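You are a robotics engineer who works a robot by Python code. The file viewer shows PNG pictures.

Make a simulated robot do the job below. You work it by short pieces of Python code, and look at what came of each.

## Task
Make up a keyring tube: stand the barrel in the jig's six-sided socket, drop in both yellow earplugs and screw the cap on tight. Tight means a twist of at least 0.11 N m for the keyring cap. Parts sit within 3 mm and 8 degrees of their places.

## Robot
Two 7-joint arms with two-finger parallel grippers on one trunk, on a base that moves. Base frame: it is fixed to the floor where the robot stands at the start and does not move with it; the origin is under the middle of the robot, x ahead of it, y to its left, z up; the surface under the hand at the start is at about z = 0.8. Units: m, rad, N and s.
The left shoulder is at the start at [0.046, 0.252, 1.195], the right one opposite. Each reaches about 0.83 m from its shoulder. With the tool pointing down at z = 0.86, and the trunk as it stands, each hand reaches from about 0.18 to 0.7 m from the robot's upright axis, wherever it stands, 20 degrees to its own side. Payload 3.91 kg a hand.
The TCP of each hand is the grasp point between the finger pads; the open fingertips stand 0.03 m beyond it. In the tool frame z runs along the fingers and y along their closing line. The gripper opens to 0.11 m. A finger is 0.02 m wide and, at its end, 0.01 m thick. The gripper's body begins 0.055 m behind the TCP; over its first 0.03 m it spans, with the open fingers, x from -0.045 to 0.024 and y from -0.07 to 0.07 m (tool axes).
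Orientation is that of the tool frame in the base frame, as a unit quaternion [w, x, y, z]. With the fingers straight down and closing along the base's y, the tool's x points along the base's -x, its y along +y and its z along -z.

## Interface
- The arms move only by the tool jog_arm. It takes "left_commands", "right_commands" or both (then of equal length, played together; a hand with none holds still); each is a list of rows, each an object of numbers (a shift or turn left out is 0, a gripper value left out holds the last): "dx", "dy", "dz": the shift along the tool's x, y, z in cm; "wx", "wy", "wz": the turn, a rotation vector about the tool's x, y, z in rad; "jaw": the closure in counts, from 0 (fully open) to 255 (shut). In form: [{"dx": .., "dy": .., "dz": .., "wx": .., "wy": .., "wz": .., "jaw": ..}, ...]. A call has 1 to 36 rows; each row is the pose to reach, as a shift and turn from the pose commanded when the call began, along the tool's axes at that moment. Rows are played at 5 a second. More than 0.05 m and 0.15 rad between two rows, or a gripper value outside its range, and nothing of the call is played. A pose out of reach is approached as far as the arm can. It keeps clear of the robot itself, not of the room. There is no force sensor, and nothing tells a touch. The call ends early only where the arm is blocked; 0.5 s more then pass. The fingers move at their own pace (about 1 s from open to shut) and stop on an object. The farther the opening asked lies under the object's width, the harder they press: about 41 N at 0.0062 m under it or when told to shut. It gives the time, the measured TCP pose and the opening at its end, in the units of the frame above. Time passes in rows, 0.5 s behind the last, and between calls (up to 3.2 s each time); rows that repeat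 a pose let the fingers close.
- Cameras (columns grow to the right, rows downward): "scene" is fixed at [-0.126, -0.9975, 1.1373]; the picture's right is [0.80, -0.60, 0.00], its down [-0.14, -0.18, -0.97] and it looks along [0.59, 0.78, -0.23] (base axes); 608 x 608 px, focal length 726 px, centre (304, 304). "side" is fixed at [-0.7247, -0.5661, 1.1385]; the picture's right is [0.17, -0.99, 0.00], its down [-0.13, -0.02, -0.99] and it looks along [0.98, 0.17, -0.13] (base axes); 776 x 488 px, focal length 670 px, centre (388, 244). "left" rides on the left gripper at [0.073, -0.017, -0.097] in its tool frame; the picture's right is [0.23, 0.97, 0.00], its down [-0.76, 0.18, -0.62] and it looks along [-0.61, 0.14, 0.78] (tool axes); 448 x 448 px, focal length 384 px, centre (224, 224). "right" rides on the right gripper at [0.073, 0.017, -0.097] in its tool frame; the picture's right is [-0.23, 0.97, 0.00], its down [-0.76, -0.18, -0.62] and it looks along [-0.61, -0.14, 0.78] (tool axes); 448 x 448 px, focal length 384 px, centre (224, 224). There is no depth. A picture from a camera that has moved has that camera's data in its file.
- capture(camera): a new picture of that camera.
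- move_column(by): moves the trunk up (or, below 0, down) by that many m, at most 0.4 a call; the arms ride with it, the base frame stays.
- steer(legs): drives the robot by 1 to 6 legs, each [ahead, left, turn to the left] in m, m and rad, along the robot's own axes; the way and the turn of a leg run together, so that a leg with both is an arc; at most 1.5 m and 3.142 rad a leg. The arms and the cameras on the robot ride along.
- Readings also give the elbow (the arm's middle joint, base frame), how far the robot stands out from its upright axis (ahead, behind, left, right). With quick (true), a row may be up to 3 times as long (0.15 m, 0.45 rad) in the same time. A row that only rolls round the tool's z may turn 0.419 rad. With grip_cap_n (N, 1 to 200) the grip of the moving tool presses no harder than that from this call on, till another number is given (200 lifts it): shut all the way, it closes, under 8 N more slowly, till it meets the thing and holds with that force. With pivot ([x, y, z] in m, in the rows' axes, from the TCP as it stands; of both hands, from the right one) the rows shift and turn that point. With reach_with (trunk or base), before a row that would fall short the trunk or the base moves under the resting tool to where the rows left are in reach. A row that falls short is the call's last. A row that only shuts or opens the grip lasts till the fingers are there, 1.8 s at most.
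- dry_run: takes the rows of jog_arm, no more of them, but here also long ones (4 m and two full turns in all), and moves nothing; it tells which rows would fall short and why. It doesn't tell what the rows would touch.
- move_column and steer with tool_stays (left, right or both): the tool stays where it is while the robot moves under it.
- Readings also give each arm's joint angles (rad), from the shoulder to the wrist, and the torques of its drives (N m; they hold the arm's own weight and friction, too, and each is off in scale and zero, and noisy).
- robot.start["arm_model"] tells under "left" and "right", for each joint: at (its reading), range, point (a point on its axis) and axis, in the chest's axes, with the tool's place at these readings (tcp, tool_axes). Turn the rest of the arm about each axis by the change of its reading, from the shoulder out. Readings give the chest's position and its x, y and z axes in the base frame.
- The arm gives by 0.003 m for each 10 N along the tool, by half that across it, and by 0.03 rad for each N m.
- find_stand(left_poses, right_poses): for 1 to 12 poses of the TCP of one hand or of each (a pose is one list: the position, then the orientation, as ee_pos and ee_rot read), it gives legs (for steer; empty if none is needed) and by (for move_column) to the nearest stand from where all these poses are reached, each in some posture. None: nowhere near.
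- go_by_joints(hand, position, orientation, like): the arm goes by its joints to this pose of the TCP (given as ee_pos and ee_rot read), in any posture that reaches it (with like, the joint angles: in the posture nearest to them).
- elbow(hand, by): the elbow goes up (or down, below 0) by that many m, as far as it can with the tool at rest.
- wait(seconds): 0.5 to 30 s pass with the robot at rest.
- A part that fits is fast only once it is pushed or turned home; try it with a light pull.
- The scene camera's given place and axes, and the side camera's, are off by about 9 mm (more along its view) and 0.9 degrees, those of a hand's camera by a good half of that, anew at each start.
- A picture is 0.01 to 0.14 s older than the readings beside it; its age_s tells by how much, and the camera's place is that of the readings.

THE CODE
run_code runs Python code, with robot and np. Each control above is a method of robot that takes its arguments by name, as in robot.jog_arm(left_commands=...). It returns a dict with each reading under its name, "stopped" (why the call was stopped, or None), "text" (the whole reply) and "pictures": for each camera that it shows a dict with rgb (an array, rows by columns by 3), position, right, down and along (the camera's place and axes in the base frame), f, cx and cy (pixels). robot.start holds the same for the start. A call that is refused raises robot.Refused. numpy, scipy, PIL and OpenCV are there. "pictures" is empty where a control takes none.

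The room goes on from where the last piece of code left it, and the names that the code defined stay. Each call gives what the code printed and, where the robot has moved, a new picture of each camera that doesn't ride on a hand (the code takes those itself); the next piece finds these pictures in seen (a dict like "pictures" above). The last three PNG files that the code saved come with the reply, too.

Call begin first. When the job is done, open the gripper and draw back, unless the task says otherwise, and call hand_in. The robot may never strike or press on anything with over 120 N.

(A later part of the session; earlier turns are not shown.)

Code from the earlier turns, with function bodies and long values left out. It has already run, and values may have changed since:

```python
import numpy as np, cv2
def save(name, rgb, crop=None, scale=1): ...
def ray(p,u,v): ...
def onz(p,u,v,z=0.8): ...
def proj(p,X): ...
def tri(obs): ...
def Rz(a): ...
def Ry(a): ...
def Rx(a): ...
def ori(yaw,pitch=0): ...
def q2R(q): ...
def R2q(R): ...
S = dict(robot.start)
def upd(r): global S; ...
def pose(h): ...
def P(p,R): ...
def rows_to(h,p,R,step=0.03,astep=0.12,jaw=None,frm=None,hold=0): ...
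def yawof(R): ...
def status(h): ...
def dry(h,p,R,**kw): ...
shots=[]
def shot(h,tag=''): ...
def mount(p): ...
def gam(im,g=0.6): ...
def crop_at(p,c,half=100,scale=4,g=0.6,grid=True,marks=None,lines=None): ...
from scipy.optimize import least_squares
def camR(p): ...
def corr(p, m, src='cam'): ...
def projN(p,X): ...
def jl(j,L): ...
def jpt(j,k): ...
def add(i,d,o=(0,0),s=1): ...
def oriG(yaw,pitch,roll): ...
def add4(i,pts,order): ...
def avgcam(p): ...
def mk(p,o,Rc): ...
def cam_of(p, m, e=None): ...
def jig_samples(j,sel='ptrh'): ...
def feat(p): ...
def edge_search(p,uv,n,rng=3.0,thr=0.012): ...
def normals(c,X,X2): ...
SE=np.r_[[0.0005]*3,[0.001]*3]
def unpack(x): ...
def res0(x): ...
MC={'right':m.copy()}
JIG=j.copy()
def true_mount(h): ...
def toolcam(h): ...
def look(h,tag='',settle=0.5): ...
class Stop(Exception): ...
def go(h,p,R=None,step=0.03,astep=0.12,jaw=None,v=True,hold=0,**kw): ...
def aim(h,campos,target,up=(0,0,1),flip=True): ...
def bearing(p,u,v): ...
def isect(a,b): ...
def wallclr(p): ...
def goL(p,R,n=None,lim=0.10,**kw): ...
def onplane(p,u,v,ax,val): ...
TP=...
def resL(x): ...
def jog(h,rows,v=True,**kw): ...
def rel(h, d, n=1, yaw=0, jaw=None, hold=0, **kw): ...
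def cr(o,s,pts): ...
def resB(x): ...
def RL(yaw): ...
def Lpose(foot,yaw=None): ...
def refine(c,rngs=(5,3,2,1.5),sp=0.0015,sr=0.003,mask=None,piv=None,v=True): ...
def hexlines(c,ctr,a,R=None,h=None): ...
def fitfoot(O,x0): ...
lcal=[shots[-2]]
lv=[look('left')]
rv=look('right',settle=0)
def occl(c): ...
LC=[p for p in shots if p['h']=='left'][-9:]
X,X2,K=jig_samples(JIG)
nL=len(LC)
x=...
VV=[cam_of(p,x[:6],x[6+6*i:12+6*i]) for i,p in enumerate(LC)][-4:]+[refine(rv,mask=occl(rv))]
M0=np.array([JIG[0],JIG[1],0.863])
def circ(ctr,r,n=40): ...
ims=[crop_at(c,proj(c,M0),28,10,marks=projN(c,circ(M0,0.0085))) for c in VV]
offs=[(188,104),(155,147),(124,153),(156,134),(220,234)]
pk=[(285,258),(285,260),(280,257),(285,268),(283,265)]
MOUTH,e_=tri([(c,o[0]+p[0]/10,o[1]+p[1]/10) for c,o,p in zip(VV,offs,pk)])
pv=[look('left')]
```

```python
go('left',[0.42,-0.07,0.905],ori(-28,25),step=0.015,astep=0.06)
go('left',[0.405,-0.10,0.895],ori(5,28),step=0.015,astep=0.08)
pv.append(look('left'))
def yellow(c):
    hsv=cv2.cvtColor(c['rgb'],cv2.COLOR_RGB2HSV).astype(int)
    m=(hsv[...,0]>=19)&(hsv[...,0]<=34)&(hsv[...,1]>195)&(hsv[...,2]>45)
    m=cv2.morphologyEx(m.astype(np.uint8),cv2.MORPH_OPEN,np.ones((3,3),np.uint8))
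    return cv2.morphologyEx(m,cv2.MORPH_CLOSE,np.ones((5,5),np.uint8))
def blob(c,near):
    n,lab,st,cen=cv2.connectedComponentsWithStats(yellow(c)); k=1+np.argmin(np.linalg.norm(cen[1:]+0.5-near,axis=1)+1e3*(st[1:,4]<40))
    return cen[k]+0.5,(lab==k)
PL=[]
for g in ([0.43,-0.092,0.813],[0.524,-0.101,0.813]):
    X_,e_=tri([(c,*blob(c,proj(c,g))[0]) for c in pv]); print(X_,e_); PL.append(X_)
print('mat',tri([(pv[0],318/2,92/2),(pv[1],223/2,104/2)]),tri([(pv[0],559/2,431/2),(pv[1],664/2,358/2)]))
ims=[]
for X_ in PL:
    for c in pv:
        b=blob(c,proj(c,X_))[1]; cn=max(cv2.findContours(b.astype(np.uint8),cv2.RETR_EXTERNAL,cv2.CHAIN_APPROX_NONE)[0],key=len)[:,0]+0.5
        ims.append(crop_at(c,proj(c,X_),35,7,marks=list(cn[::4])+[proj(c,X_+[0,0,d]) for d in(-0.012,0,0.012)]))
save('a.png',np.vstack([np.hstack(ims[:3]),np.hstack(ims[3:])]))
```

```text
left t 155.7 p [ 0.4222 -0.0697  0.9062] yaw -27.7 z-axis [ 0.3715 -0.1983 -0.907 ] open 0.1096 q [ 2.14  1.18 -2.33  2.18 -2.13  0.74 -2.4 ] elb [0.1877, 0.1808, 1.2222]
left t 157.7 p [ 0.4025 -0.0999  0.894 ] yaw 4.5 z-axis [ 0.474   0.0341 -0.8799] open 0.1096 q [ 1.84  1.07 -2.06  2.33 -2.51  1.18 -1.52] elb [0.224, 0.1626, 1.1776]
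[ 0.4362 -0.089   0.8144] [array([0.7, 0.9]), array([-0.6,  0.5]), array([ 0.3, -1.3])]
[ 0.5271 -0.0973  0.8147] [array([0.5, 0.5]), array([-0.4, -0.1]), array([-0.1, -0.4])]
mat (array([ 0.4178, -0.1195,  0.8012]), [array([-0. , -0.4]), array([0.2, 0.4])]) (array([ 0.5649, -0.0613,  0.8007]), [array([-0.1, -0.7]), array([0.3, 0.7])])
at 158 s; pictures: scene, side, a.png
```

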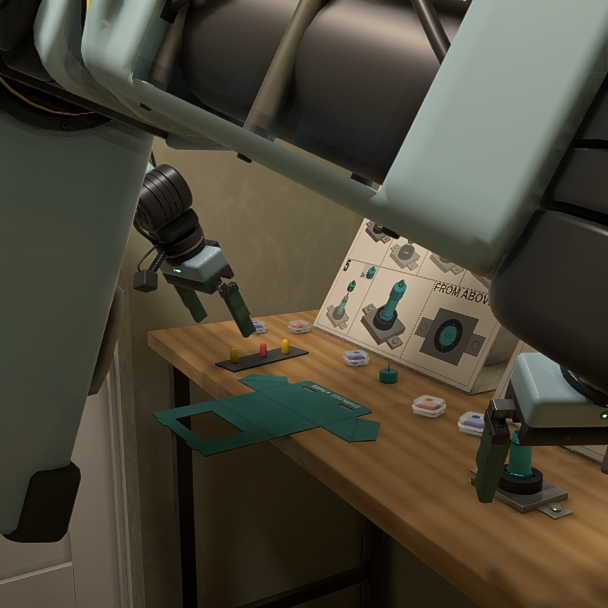

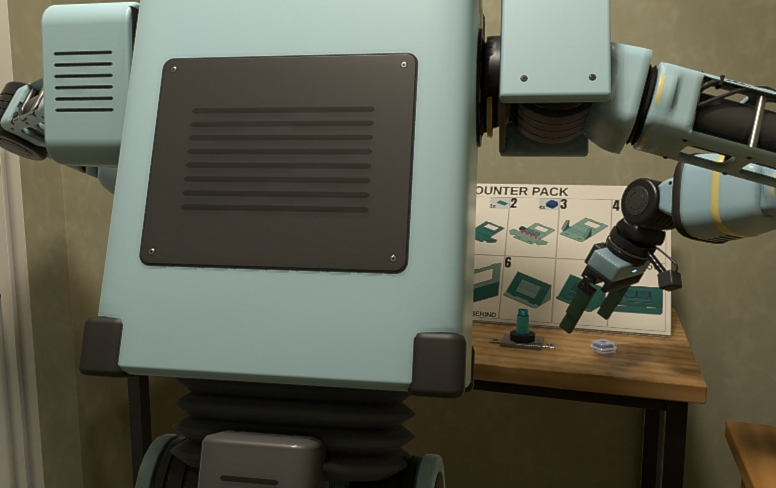

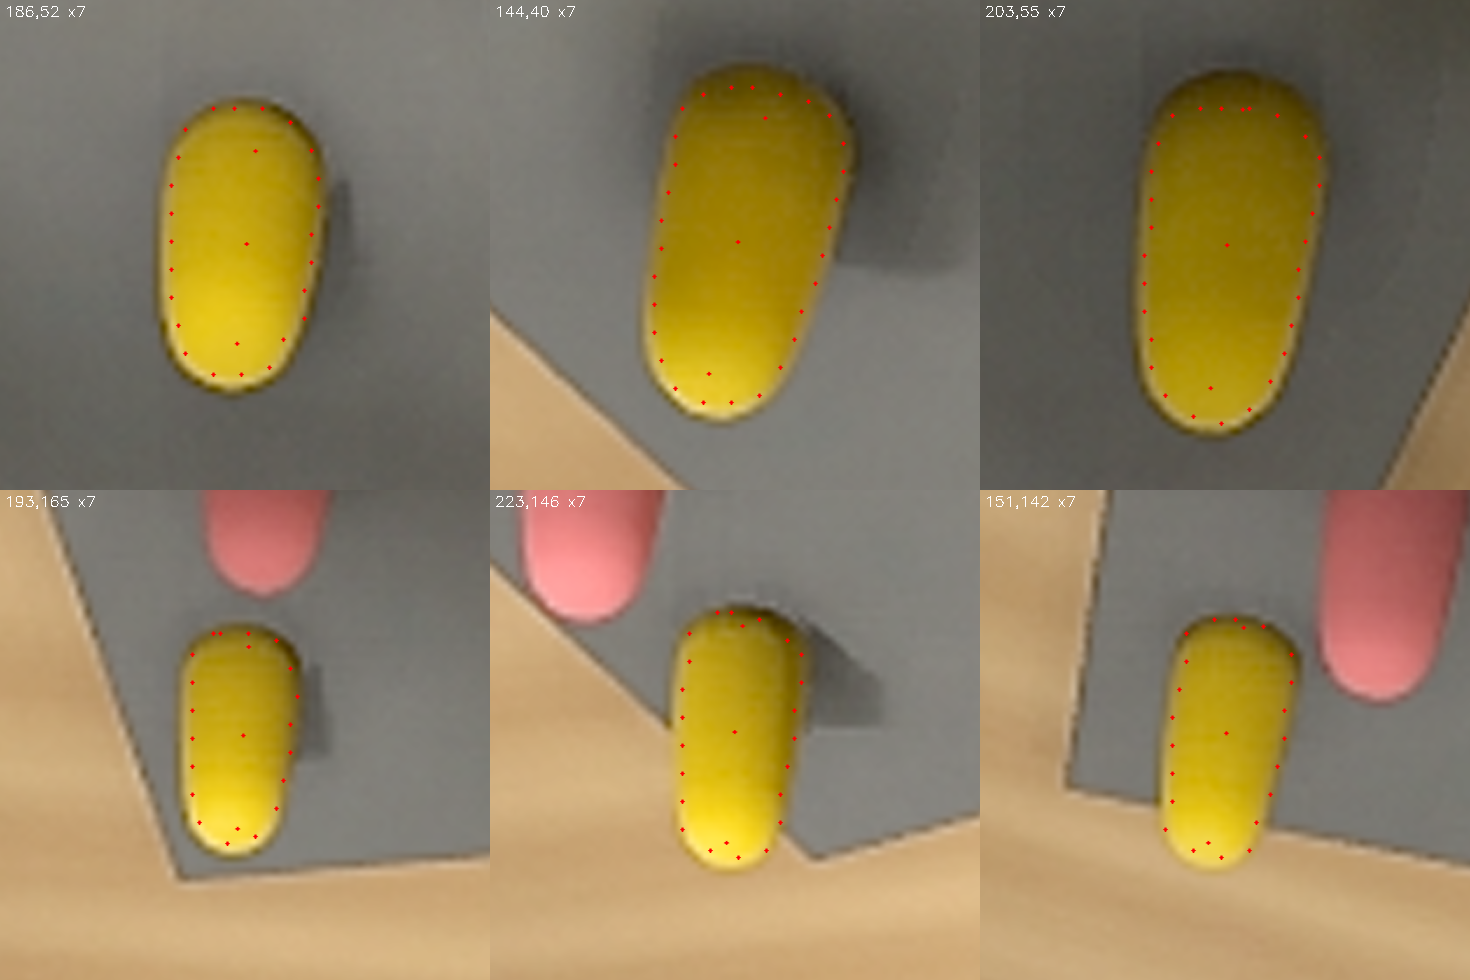

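```python
RP=ori(-10,28); TIP=np.array([0,0,0.029])
def plugpose(X_,R): return np.array([X_[0],X_[1],0.8142])-R@TIP
g=plugpose(PL[0],RP)
dry('left',g,RP)
go('left',g+[-0.008,0,0.03],RP,step=0.015,astep=0.06,jaw=170,hold=1)
c=look('left'); pv.append(c)
X_,e_=tri([(c_,*blob(c_,proj(c_,PL[0]))[0]) for c_ in pv]); print(X_,e_)
go('left',plugpose(X_,RP),RP,step=0.008,hold=1)
c=look('left'); t=toolcam('left')
def axis_marks(c,ds=(-0.012,0,0.012)): return [proj(toolcam(c['h']),TIP+c['tR'].T@np.array([0,0,d])) for d in ds]
print(blob(c,axis_marks(c)[1])[0],axis_marks(c)[1])
save('a.png',crop_at(c,(224,160),110,4,marks=axis_marks(c)))
```

```text
every row is in reach
left t 159.9 p [ 0.4157 -0.0869  0.8696] yaw -9.9 z-axis [ 0.461  -0.0766 -0.8841] open 0.085 q [ 1.84  1.13 -2.11  2.24 -2.51  0.94 -1.83] elb [0.2051, 0.1736, 1.179]
[ 0.4361 -0.0889  0.8147] [array([0.9, 1.1]), array([-0.7,  0.8]), array([ 0.5, -0.8]), array([-0.3, -0.9])]
left t 162.1 p [ 0.4212 -0.0868  0.8399] yaw -9.8 z-axis [ 0.4647 -0.0789 -0.882 ] open 0.05 q [ 1.76  1.08 -2.12  2.15 -2.59  0.88 -1.78] elb [0.2159, 0.1651, 1.1703]
[216.7092 167.2503] [218.2606 160.8485]
at 163 s; pictures: scene, side, a.png
```

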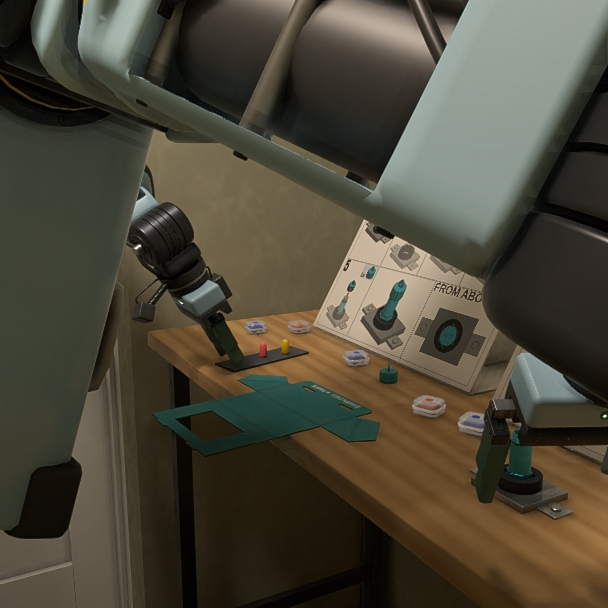

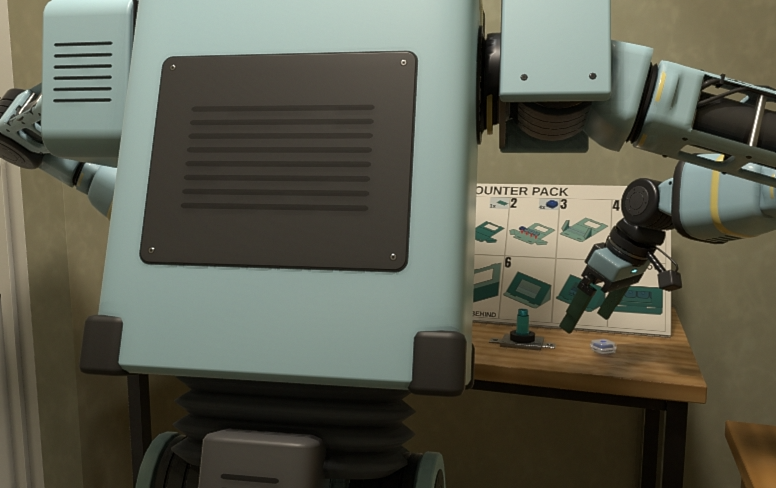

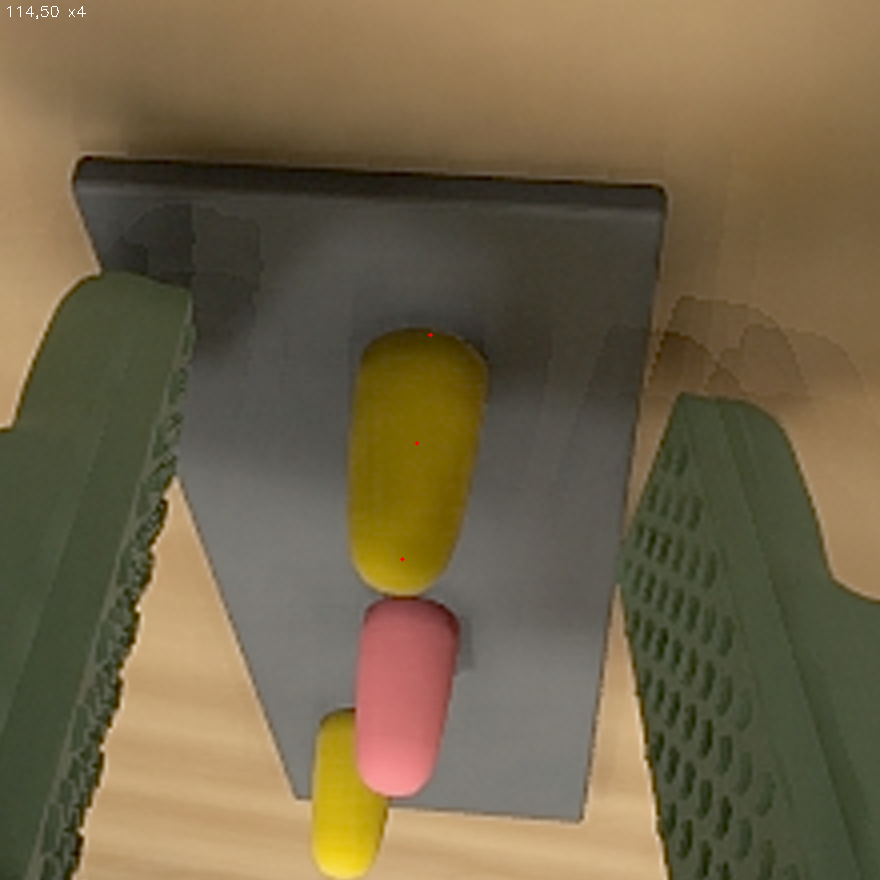

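```python
rel('left',[0.0013,-0.0002,0],n=1,jaw=200,hold=3)
jog('left',[{'jaw':255}],grip_cap_n=4)
for i in range(4):
    o=S['left_opening']; jog('left',[{'jaw':255}]*3)
    if abs(o-S['left_opening'])<0.0002: break
a=look('left')
rel('left',[0,0,0.03],n=5)
b=look('left')
save('a.png',np.hstack([crop_at(c,(220,165),70,5,marks=axis_marks(c)) for c in(a,b)]))
```

```text
left t 163.9 p [ 0.4228 -0.0867  0.8401] yaw -9.8 z-axis [ 0.4647 -0.0789 -0.882 ] open 0.0256 q [ 1.76  1.08 -2.12  2.15 -2.58  0.88 -1.78] elb [0.2159, 0.1651, 1.1703]
left t 165.3 p [ 0.4228 -0.0866  0.84  ] yaw -9.8 z-axis [ 0.4647 -0.0789 -0.882 ] open 0.0107 q [ 1.76  1.08 -2.12  2.15 -2.58  0.88 -1.78] elb [0.2159, 0.1651, 1.1703]
left t 166.0 p [ 0.4228 -0.0867  0.84  ] yaw -9.8 z-axis [ 0.4647 -0.0789 -0.882 ] open 0.0107 q [ 1.76  1.08 -2.12  2.15 -2.58  0.88 -1.78] elb [0.2159, 0.1651, 1.1703]
left t 167.8 p [ 0.4243 -0.0872  0.8709] yaw -9.8 z-axis [ 0.4664 -0.079  -0.881 ] open 0.0107 q [ 1.83  1.12 -2.1   2.21 -2.5   0.92 -1.84] elb [0.2076, 0.1699, 1.1832]
at 168 s; pictures: scene, side, a.png
```

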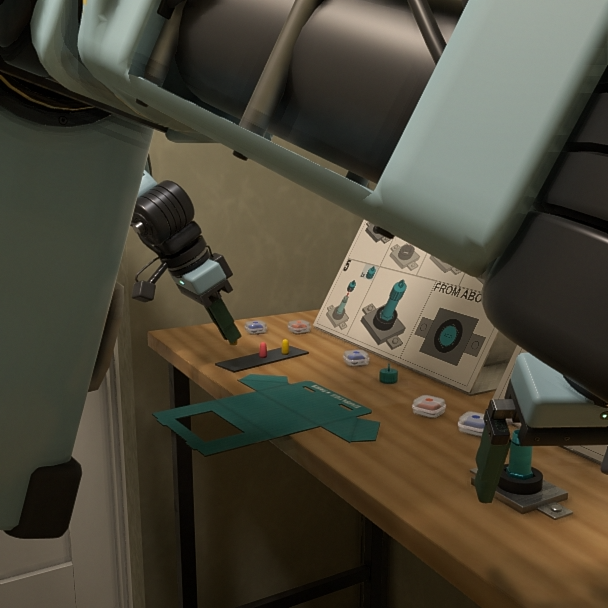

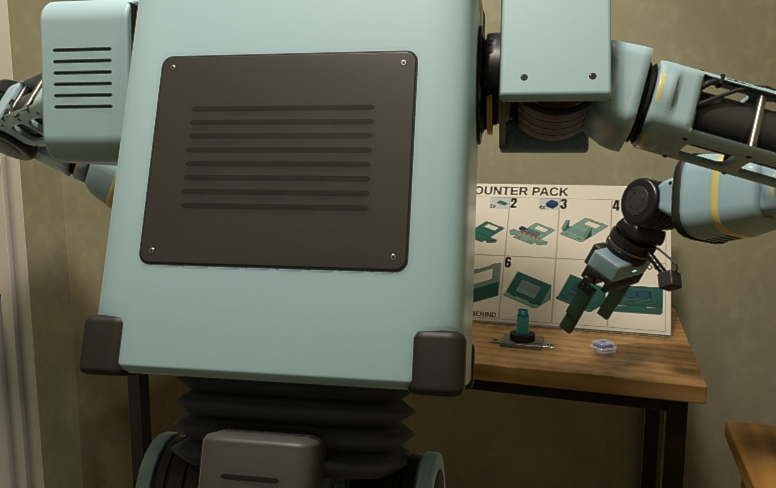

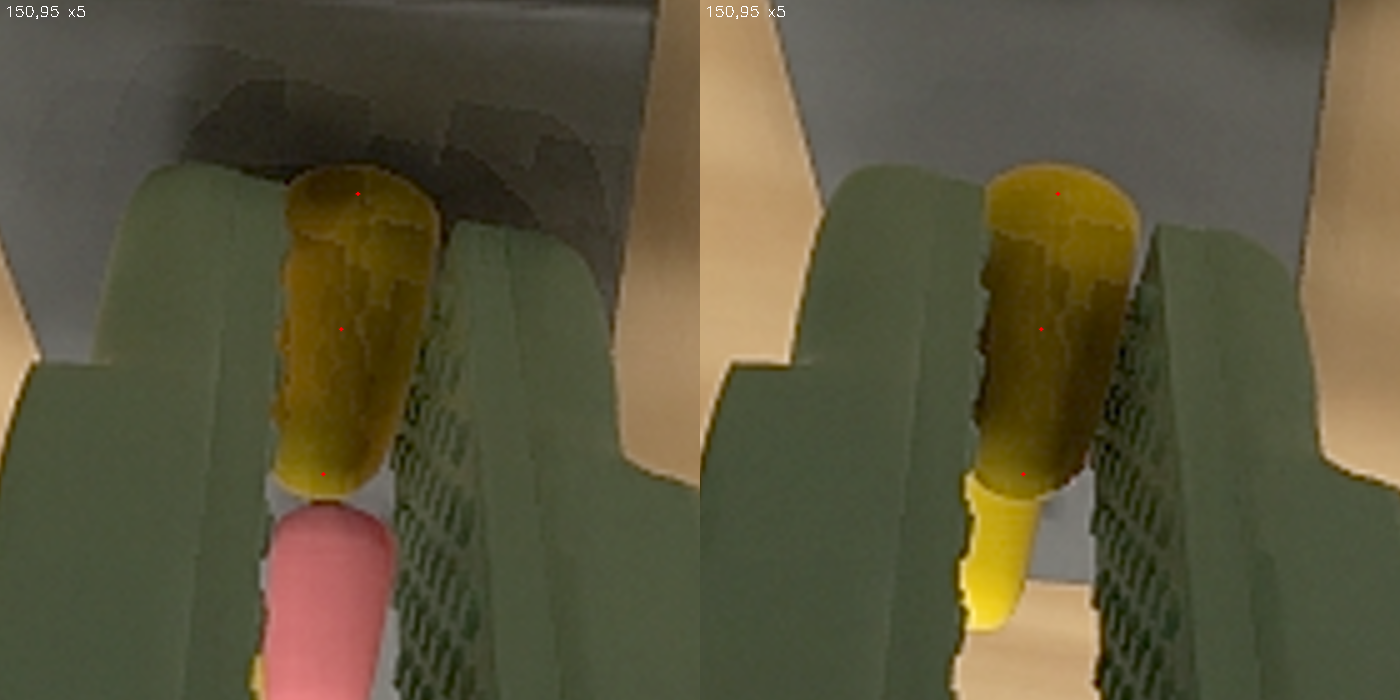

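```python
Rg=a['tR'].copy(); Yg=yawof(Rg); PB=Rg.T@(np.array([X_[0],X_[1],0.802])-a['tp']); print(PB)
def Ppose(bot,yaw=-58):
    R=Rz(yaw-Yg)@Rg; return np.array(bot)-R@PB,R
go('right',[0.362,-0.70,0.888],ori(55,36),step=0.01,astep=0.05)
goL(*Ppose([0.44,-0.14,0.91],-15))
goL(*Ppose([0.44,-0.50,0.91],-52))
dry('left',*Ppose([MOUTH[0],MOUTH[1],0.853]))
goL(*Ppose([MOUTH[0],MOUTH[1],0.89]))
go('left',*Ppose([MOUTH[0],MOUTH[1],0.868]),step=0.006,hold=1)
def both():
    cl=look('left'); crr=look('right',settle=0)
    return refine(cl,mask=occl(cl),sp=0.001,sr=0.002),refine(crr,mask=occl(crr),sp=0.001,sr=0.002)
def show2(cl,crr,ctr,name='a.png',extra=()):
    ims=[crop_at(c,proj(c,ctr),h_,s_,g=0.5,marks=list(projN(c,circ(MOUTH,0.008,16)))+[proj(c,MOUTH+[0,0,d]) for d in np.arange(0,0.031,0.005)]+[proj(c,e) for e in extra]) for c,h_,s_ in((cl,60,7),(crr,42,10))]
    save(name,np.hstack(ims))
cl,crr=both(); show2(cl,crr,MOUTH+[0,0,0.008])
```

```text
[ 0.0061 -0.0001  0.04  ]
right t 169.3 p [ 0.3622 -0.6991  0.8876] yaw 55.2 z-axis [ 0.3402  0.482  -0.8074] open 0.1101 q [-0.02  1.25 -0.04  2.17  1.39 -0.86 -0.51] elb [0.0314, -0.9354, 1.0946]
  elbow [0.2201, 0.1673, 1.197] clear 0.207
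left t 171.3 p [ 0.4274 -0.1352  0.9501] yaw -14.8 z-axis [ 0.4542 -0.1197 -0.8828] open 0.0107 q [ 2.    1.04 -2.03  2.31 -2.27  1.05 -1.91] elb [0.2288, 0.1608, 1.2156]
  elbow [0.2288, 0.1608, 1.2156] clear 0.202
  elbow [0.2794, 0.1197, 1.2194] clear 0.184
  elbow [0.3122, 0.0777, 1.2153] clear 0.198
  elbow [0.341, 0.0256, 1.2168] clear 0.235
  elbow [0.3582, -0.0183, 1.2133] clear 0.273
  elbow [0.3704, -0.0734, 1.2111] clear 0.326
left t 178.0 p [ 0.4313 -0.4902  0.9477] yaw -51.9 z-axis [ 0.2861 -0.3661 -0.8855] open 0.0107 q [ 1.93  0.06 -1.87  1.72 -1.99  0.94 -2.2 ] elb [0.3742, -0.1264, 1.2061]
  elbow [0.3742, -0.1264, 1.2061] clear 0.377
every row is in reach
  elbow [0.3717, -0.1719, 1.1939] clear 0.423
left t 180.0 p [ 0.4312 -0.5974  0.9292] yaw -58.3 z-axis [ 0.2521 -0.4003 -0.881 ] open 0.0107 q [ 1.84 -0.24 -1.85  1.32 -1.89  0.9  -2.42] elb [0.357, -0.2259, 1.178]
  elbow [0.357, -0.2259, 1.178] clear 0.478
left t 181.3 p [ 0.4323 -0.5949  0.9053] yaw -57.8 z-axis [ 0.251  -0.4001 -0.8814] open 0.0107 q [ 1.8  -0.25 -1.88  1.3  -1.92  0.87 -2.42] elb [0.3498, -0.2277, 1.1633]
refine [-0.0004 -0.0009  0.001   0.     -0.      0.0009] inl 75 / 82
refine [-0.0008 -0.     -0.0003 -0.002   0.0003  0.    ] inl 99 / 113
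at 182 s; pictures: scene, side, a.png
```

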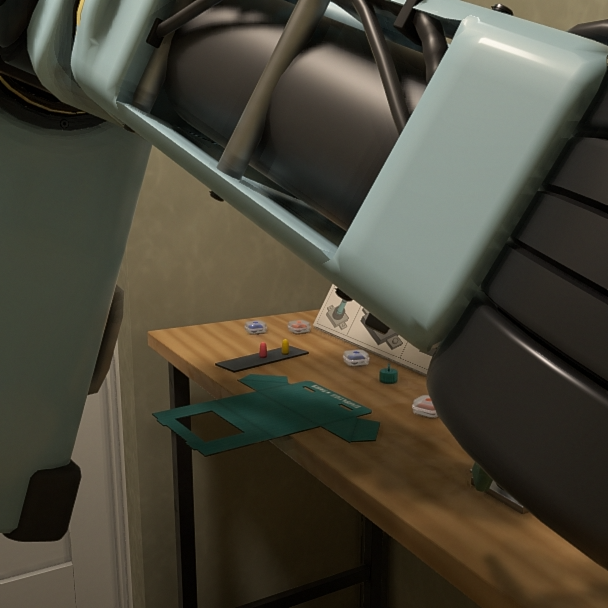

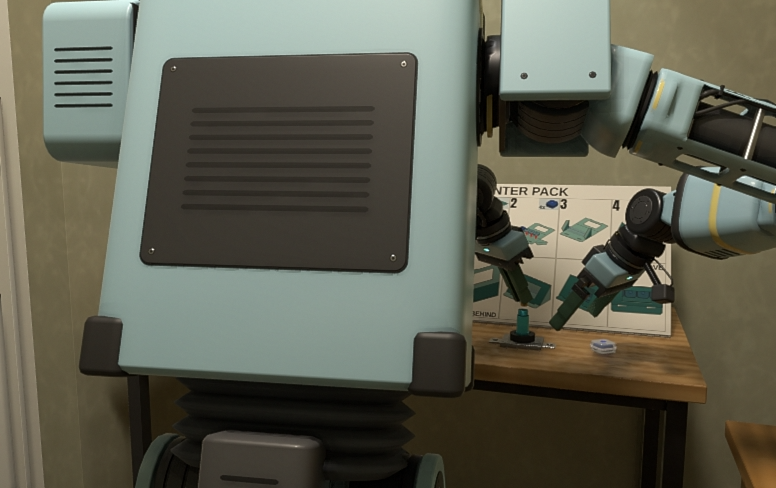

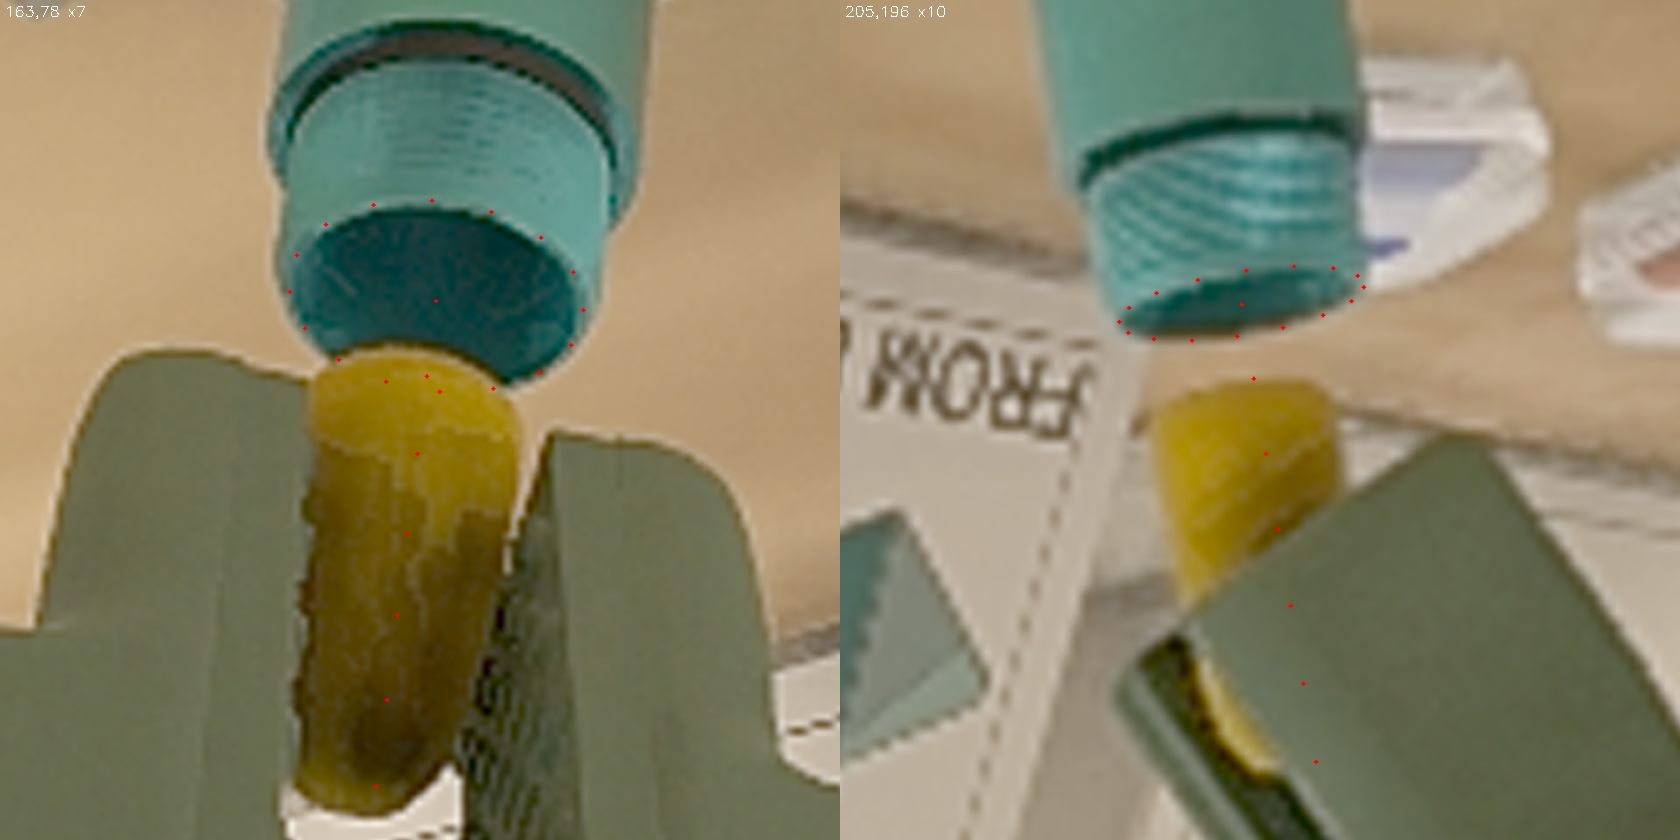

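```python
def lateral(cl,crr,dl,dr):
    A=[]
    for c in(cl,crr):
        v=MOUTH[:2]-c['position'][:2]; v/=np.linalg.norm(v); n=np.array([-v[1],v[0]])
        if n@c['right'][:2]<0: n=-n
        A.append(n)
    return np.r_[np.linalg.solve(np.array(A),[dl,dr]),0]/1000
d=lateral(cl,crr,0.2,1.0); print(d)
rel('left',d+[0,0,-0.003],n=2)
rel('left',[0,0,-0.008],n=5,hold=1)
cl,crr=both(); show2(cl,crr,MOUTH+[0,0,0.004])
```

```text
[-0.0005  0.0009  0.    ]
left t 182.5 p [ 0.4323 -0.5954  0.9011] yaw -57.8 z-axis [ 0.251  -0.4001 -0.8814] open 0.0107 q [ 1.8  -0.25 -1.89  1.3  -1.92  0.87 -2.41] elb [0.3516, -0.2255, 1.1646]
left t 183.8 p [ 0.4317 -0.5942  0.8929] yaw -57.8 z-axis [ 0.251  -0.4001 -0.8814] open 0.0107 q [ 1.78 -0.25 -1.9   1.29 -1.94  0.85 -2.41] elb [0.3536, -0.2265, 1.1594]
refine [-0.0008 -0.0005  0.0013  0.0011  0.0019  0.001 ] inl 86 / 97
refine [-0.0008  0.     -0.0004 -0.002   0.0004  0.0001] inl 100 / 114
at 184 s; pictures: scene, side, a.png
```

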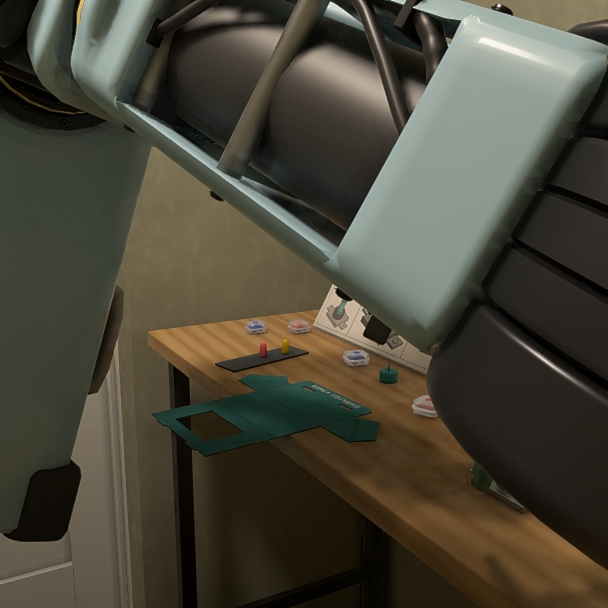

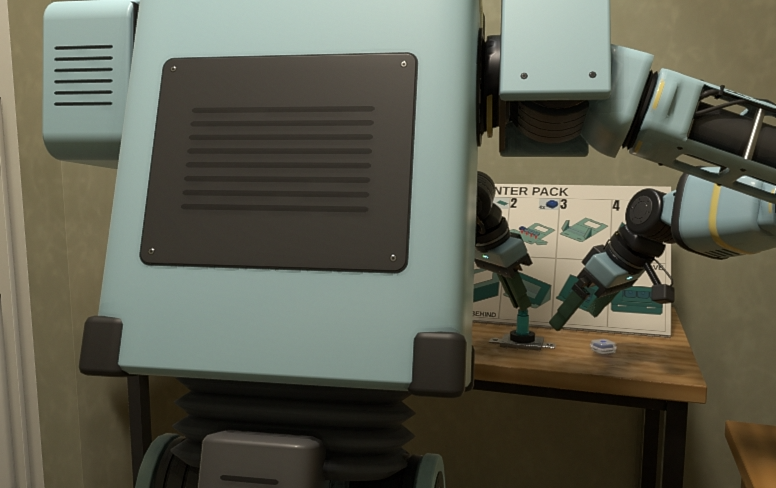

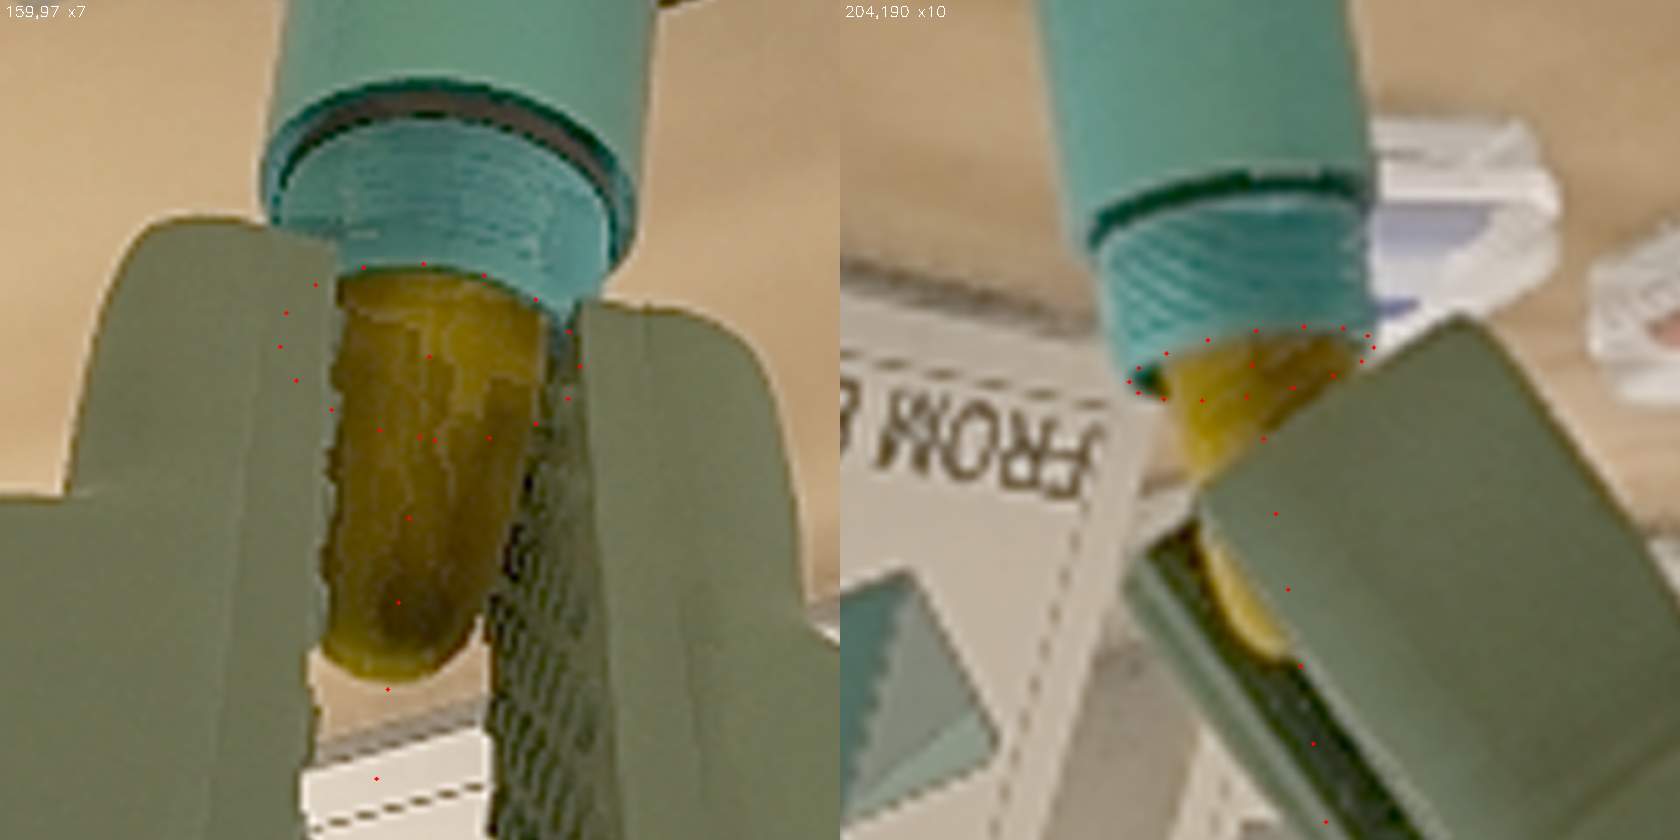

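```python
jog('left',[{'jaw':220}]*4)
cl,crr=both(); show2(cl,crr,MOUTH+[0,0,0.004],'a.png')
jog('left',[{'jaw':170}]*3)
rel('left',[-0.003,0.005,0.03],n=4)
t=dry('left',[0.43,-0.575,0.94],ori(-52,8))['text']
if 'every row' in t: go('left',[0.43,-0.575,0.94],ori(-52,8),hold=1)
c=look('left'); save('b.png',crop_at(c,proj(c,MOUTH),60,7,g=0.45))
```

```text
left t 185.5 p [ 0.4317 -0.5943  0.8932] yaw -57.8 z-axis [ 0.251  -0.4001 -0.8814] open 0.0156 q [ 1.78 -0.25 -1.9   1.29 -1.94  0.85 -2.41] elb [0.3536, -0.2265, 1.1594]
refine [-0.0008 -0.0005  0.0013  0.001   0.0018  0.001 ] inl 89 / 99
refine [-0.0008  0.     -0.0004 -0.0021  0.0004  0.0001] inl 100 / 114
left t 187.0 p [ 0.4317 -0.5943  0.8932] yaw -57.8 z-axis [ 0.251  -0.4001 -0.8814] open 0.0367 q [ 1.78 -0.25 -1.9   1.29 -1.94  0.85 -2.41] elb [0.3536, -0.2265, 1.1594]
left t 188.2 p [ 0.4275 -0.5889  0.925 ] yaw -57.8 z-axis [ 0.2526 -0.4009 -0.8806] open 0.0367 q [ 1.84 -0.22 -1.86  1.37 -1.91  0.9  -2.39] elb [0.3556, -0.2178, 1.1796]
left hand would fall short: row 4 (row 4: the arm would meet the robot's body; short by 0.008 m and 0.14 rad; no clear posture reaches the last pose from here; it does with the base 0.1 m ahead and 0.0 to the left; it does with the tool turned by [-0.157, 0.209, -0.035] rad about the base axes; with reach_with the robot looks for a place from which the rows are in reach)
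at 189 s; pictures: scene, side, a.png, b.png
```

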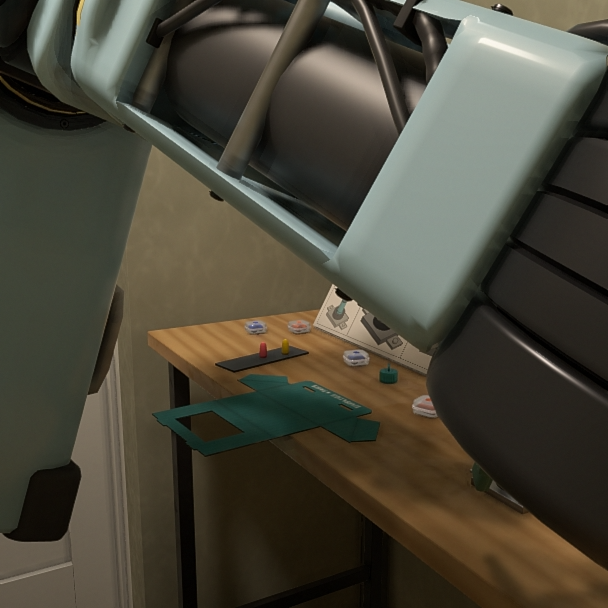

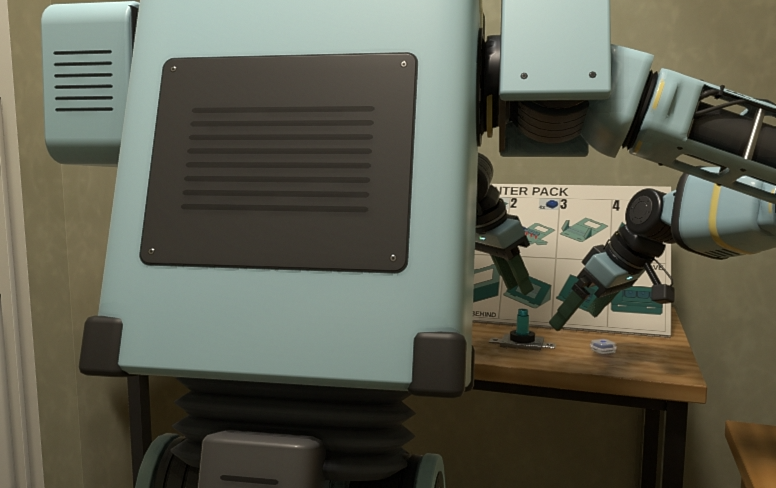

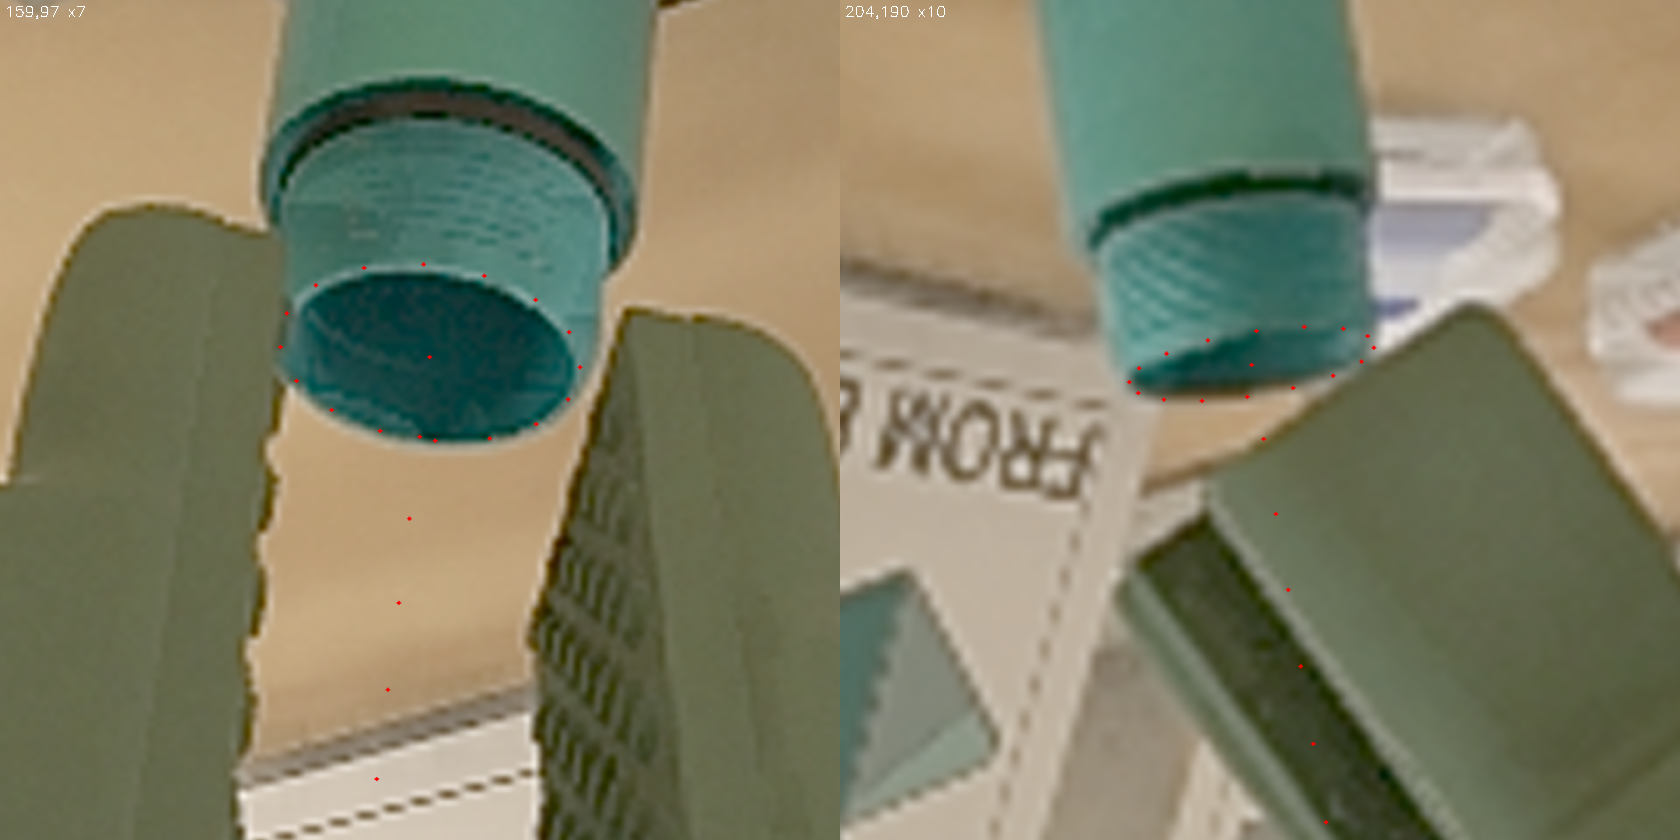

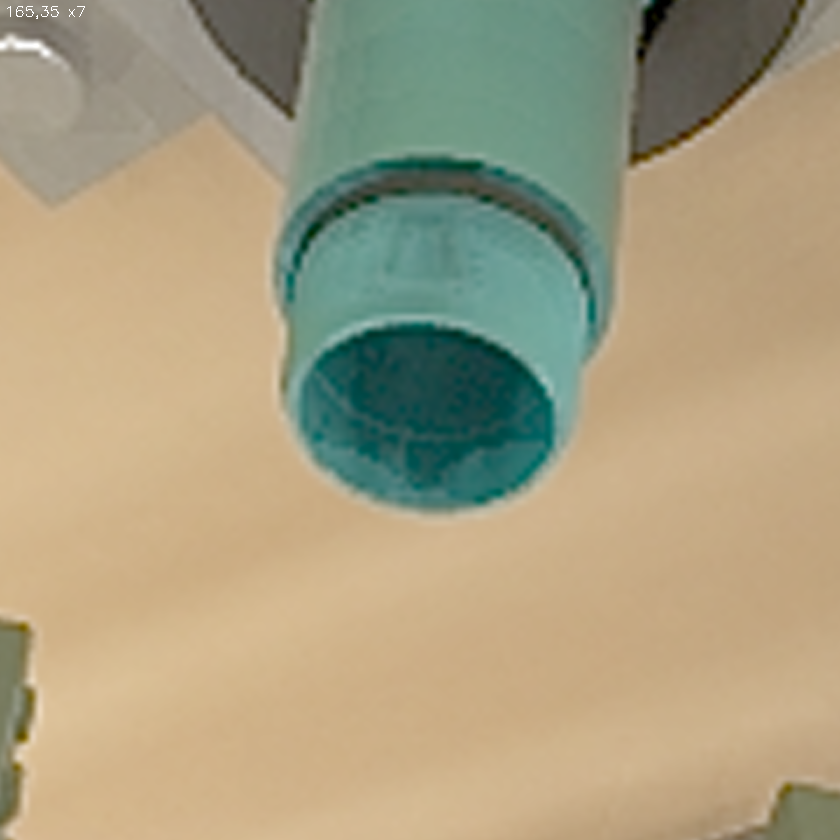

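```python
goL([0.43,-0.48,0.95],ori(-50,28))
goL([0.48,-0.13,0.93],ori(-10,28))
RP=ori(5,28)
go('left',plugpose(PL[1],RP)+[-0.015,0,0.055],RP,step=0.015,astep=0.08,hold=1)
c=look('left'); p2=[c]
X_,e_=tri([(c_,*blob(c_,proj(c_,PL[1]))[0]) for c_ in pv[:3]+p2]); print(X_,e_)
save('a.png',crop_at(c,(224,160),160,3,marks=[proj(c,X_)]))
```

```text
elbow [0.3701, -0.1669, 1.1957] clear 0.418
left t 190.8 p [ 0.4314 -0.4795  0.9491] yaw -50.3 z-axis [ 0.3041 -0.3568 -0.8833] open 0.0367 q [ 1.94  0.08 -1.87  1.76 -2.02  0.96 -2.15] elb [0.3758, -0.1178, 1.2119]
  elbow [0.3758, -0.1178, 1.2119] clear 0.369
  elbow [0.3706, -0.0687, 1.212] clear 0.321
  elbow [0.3602, -0.0188, 1.2132] clear 0.273
  elbow [0.3418, 0.0319, 1.215] clear 0.228
  elbow [0.3157, 0.0703, 1.2112] clear 0.203
  elbow [0.2868, 0.1099, 1.2106] clear 0.187
left t 197.4 p [ 0.4791 -0.1299  0.929 ] yaw -10.0 z-axis [ 0.459  -0.0789 -0.8849] open 0.0367 q [ 1.99  0.95 -2.04  2.12 -2.23  1.   -1.9 ] elb [0.2591, 0.1367, 1.2135]
  elbow [0.2591, 0.1367, 1.2135] clear 0.189
left t 198.7 p [ 0.4995 -0.0999  0.8942] yaw 5.1 z-axis [ 0.4685  0.0383 -0.8826] open 0.0367 q [ 1.89  0.92 -2.02  2.   -2.31  1.04 -1.68] elb [0.2652, 0.1325, 1.1897]
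[ 0.527  -0.0973  0.8147] [array([0.4, 0.4]), array([-0.5, -0.2]), array([-0. , -0.5]), array([0.1, 0.7])]
at 199 s; pictures: scene, side, a.png
```

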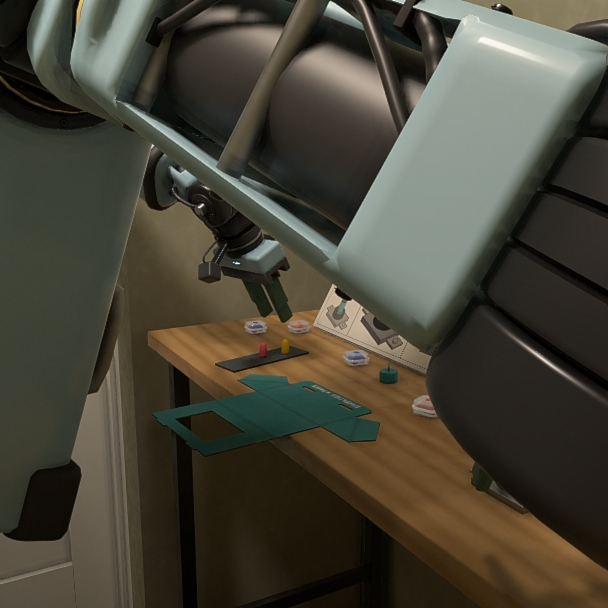

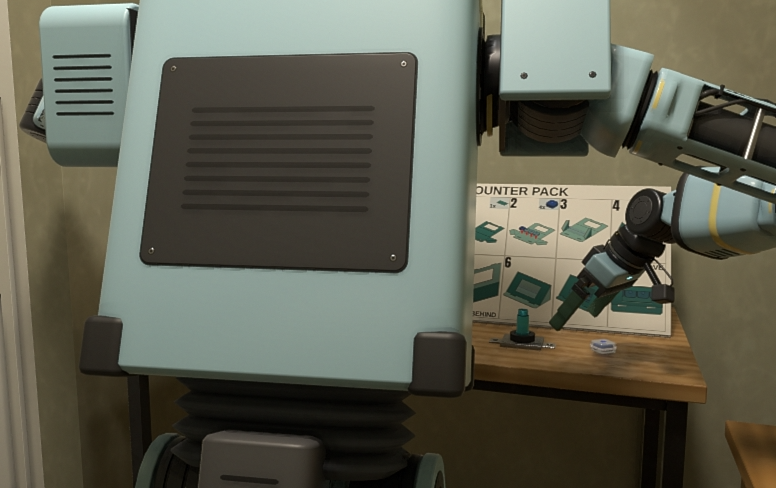

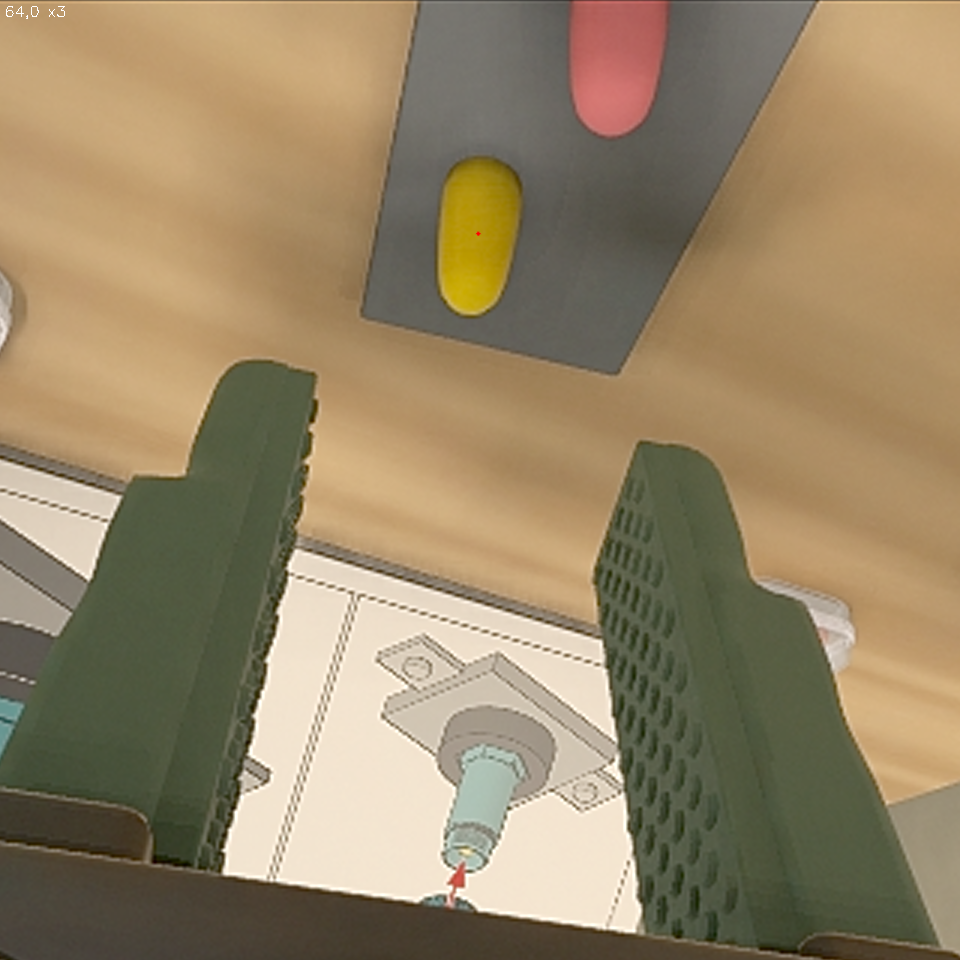

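```python
go('left',plugpose(X_,RP)+[-0.002,0,0.02],RP,step=0.01,jaw=185)
go('left',plugpose(X_,RP),RP,step=0.006,hold=1)
c=look('left')
print(blob(c,axis_marks(c)[1])[0],axis_marks(c)[1],plugpose(X_,RP))
save('a.png',crop_at(c,(224,160),90,5,marks=axis_marks(c)))
```

```text
left t 200.5 p [ 0.5113 -0.0981  0.8619] yaw 5.0 z-axis [ 0.4685  0.0378 -0.8826] open 0.0295 q [ 1.82  0.88 -2.03  1.91 -2.36  0.98 -1.67] elb [0.2724, 0.121, 1.1743]
left t 201.7 p [ 0.5131 -0.0983  0.8394] yaw 5.0 z-axis [ 0.4715  0.0462 -0.8807] open 0.0295 q [ 1.78  0.84 -2.05  1.85 -2.41  0.94 -1.64] elb [0.2763, 0.1144, 1.1631]
[210.8474 169.8408] [218.2606 160.8485] [ 0.5134 -0.0985  0.8398]
at 202 s; pictures: scene, side, a.png
```

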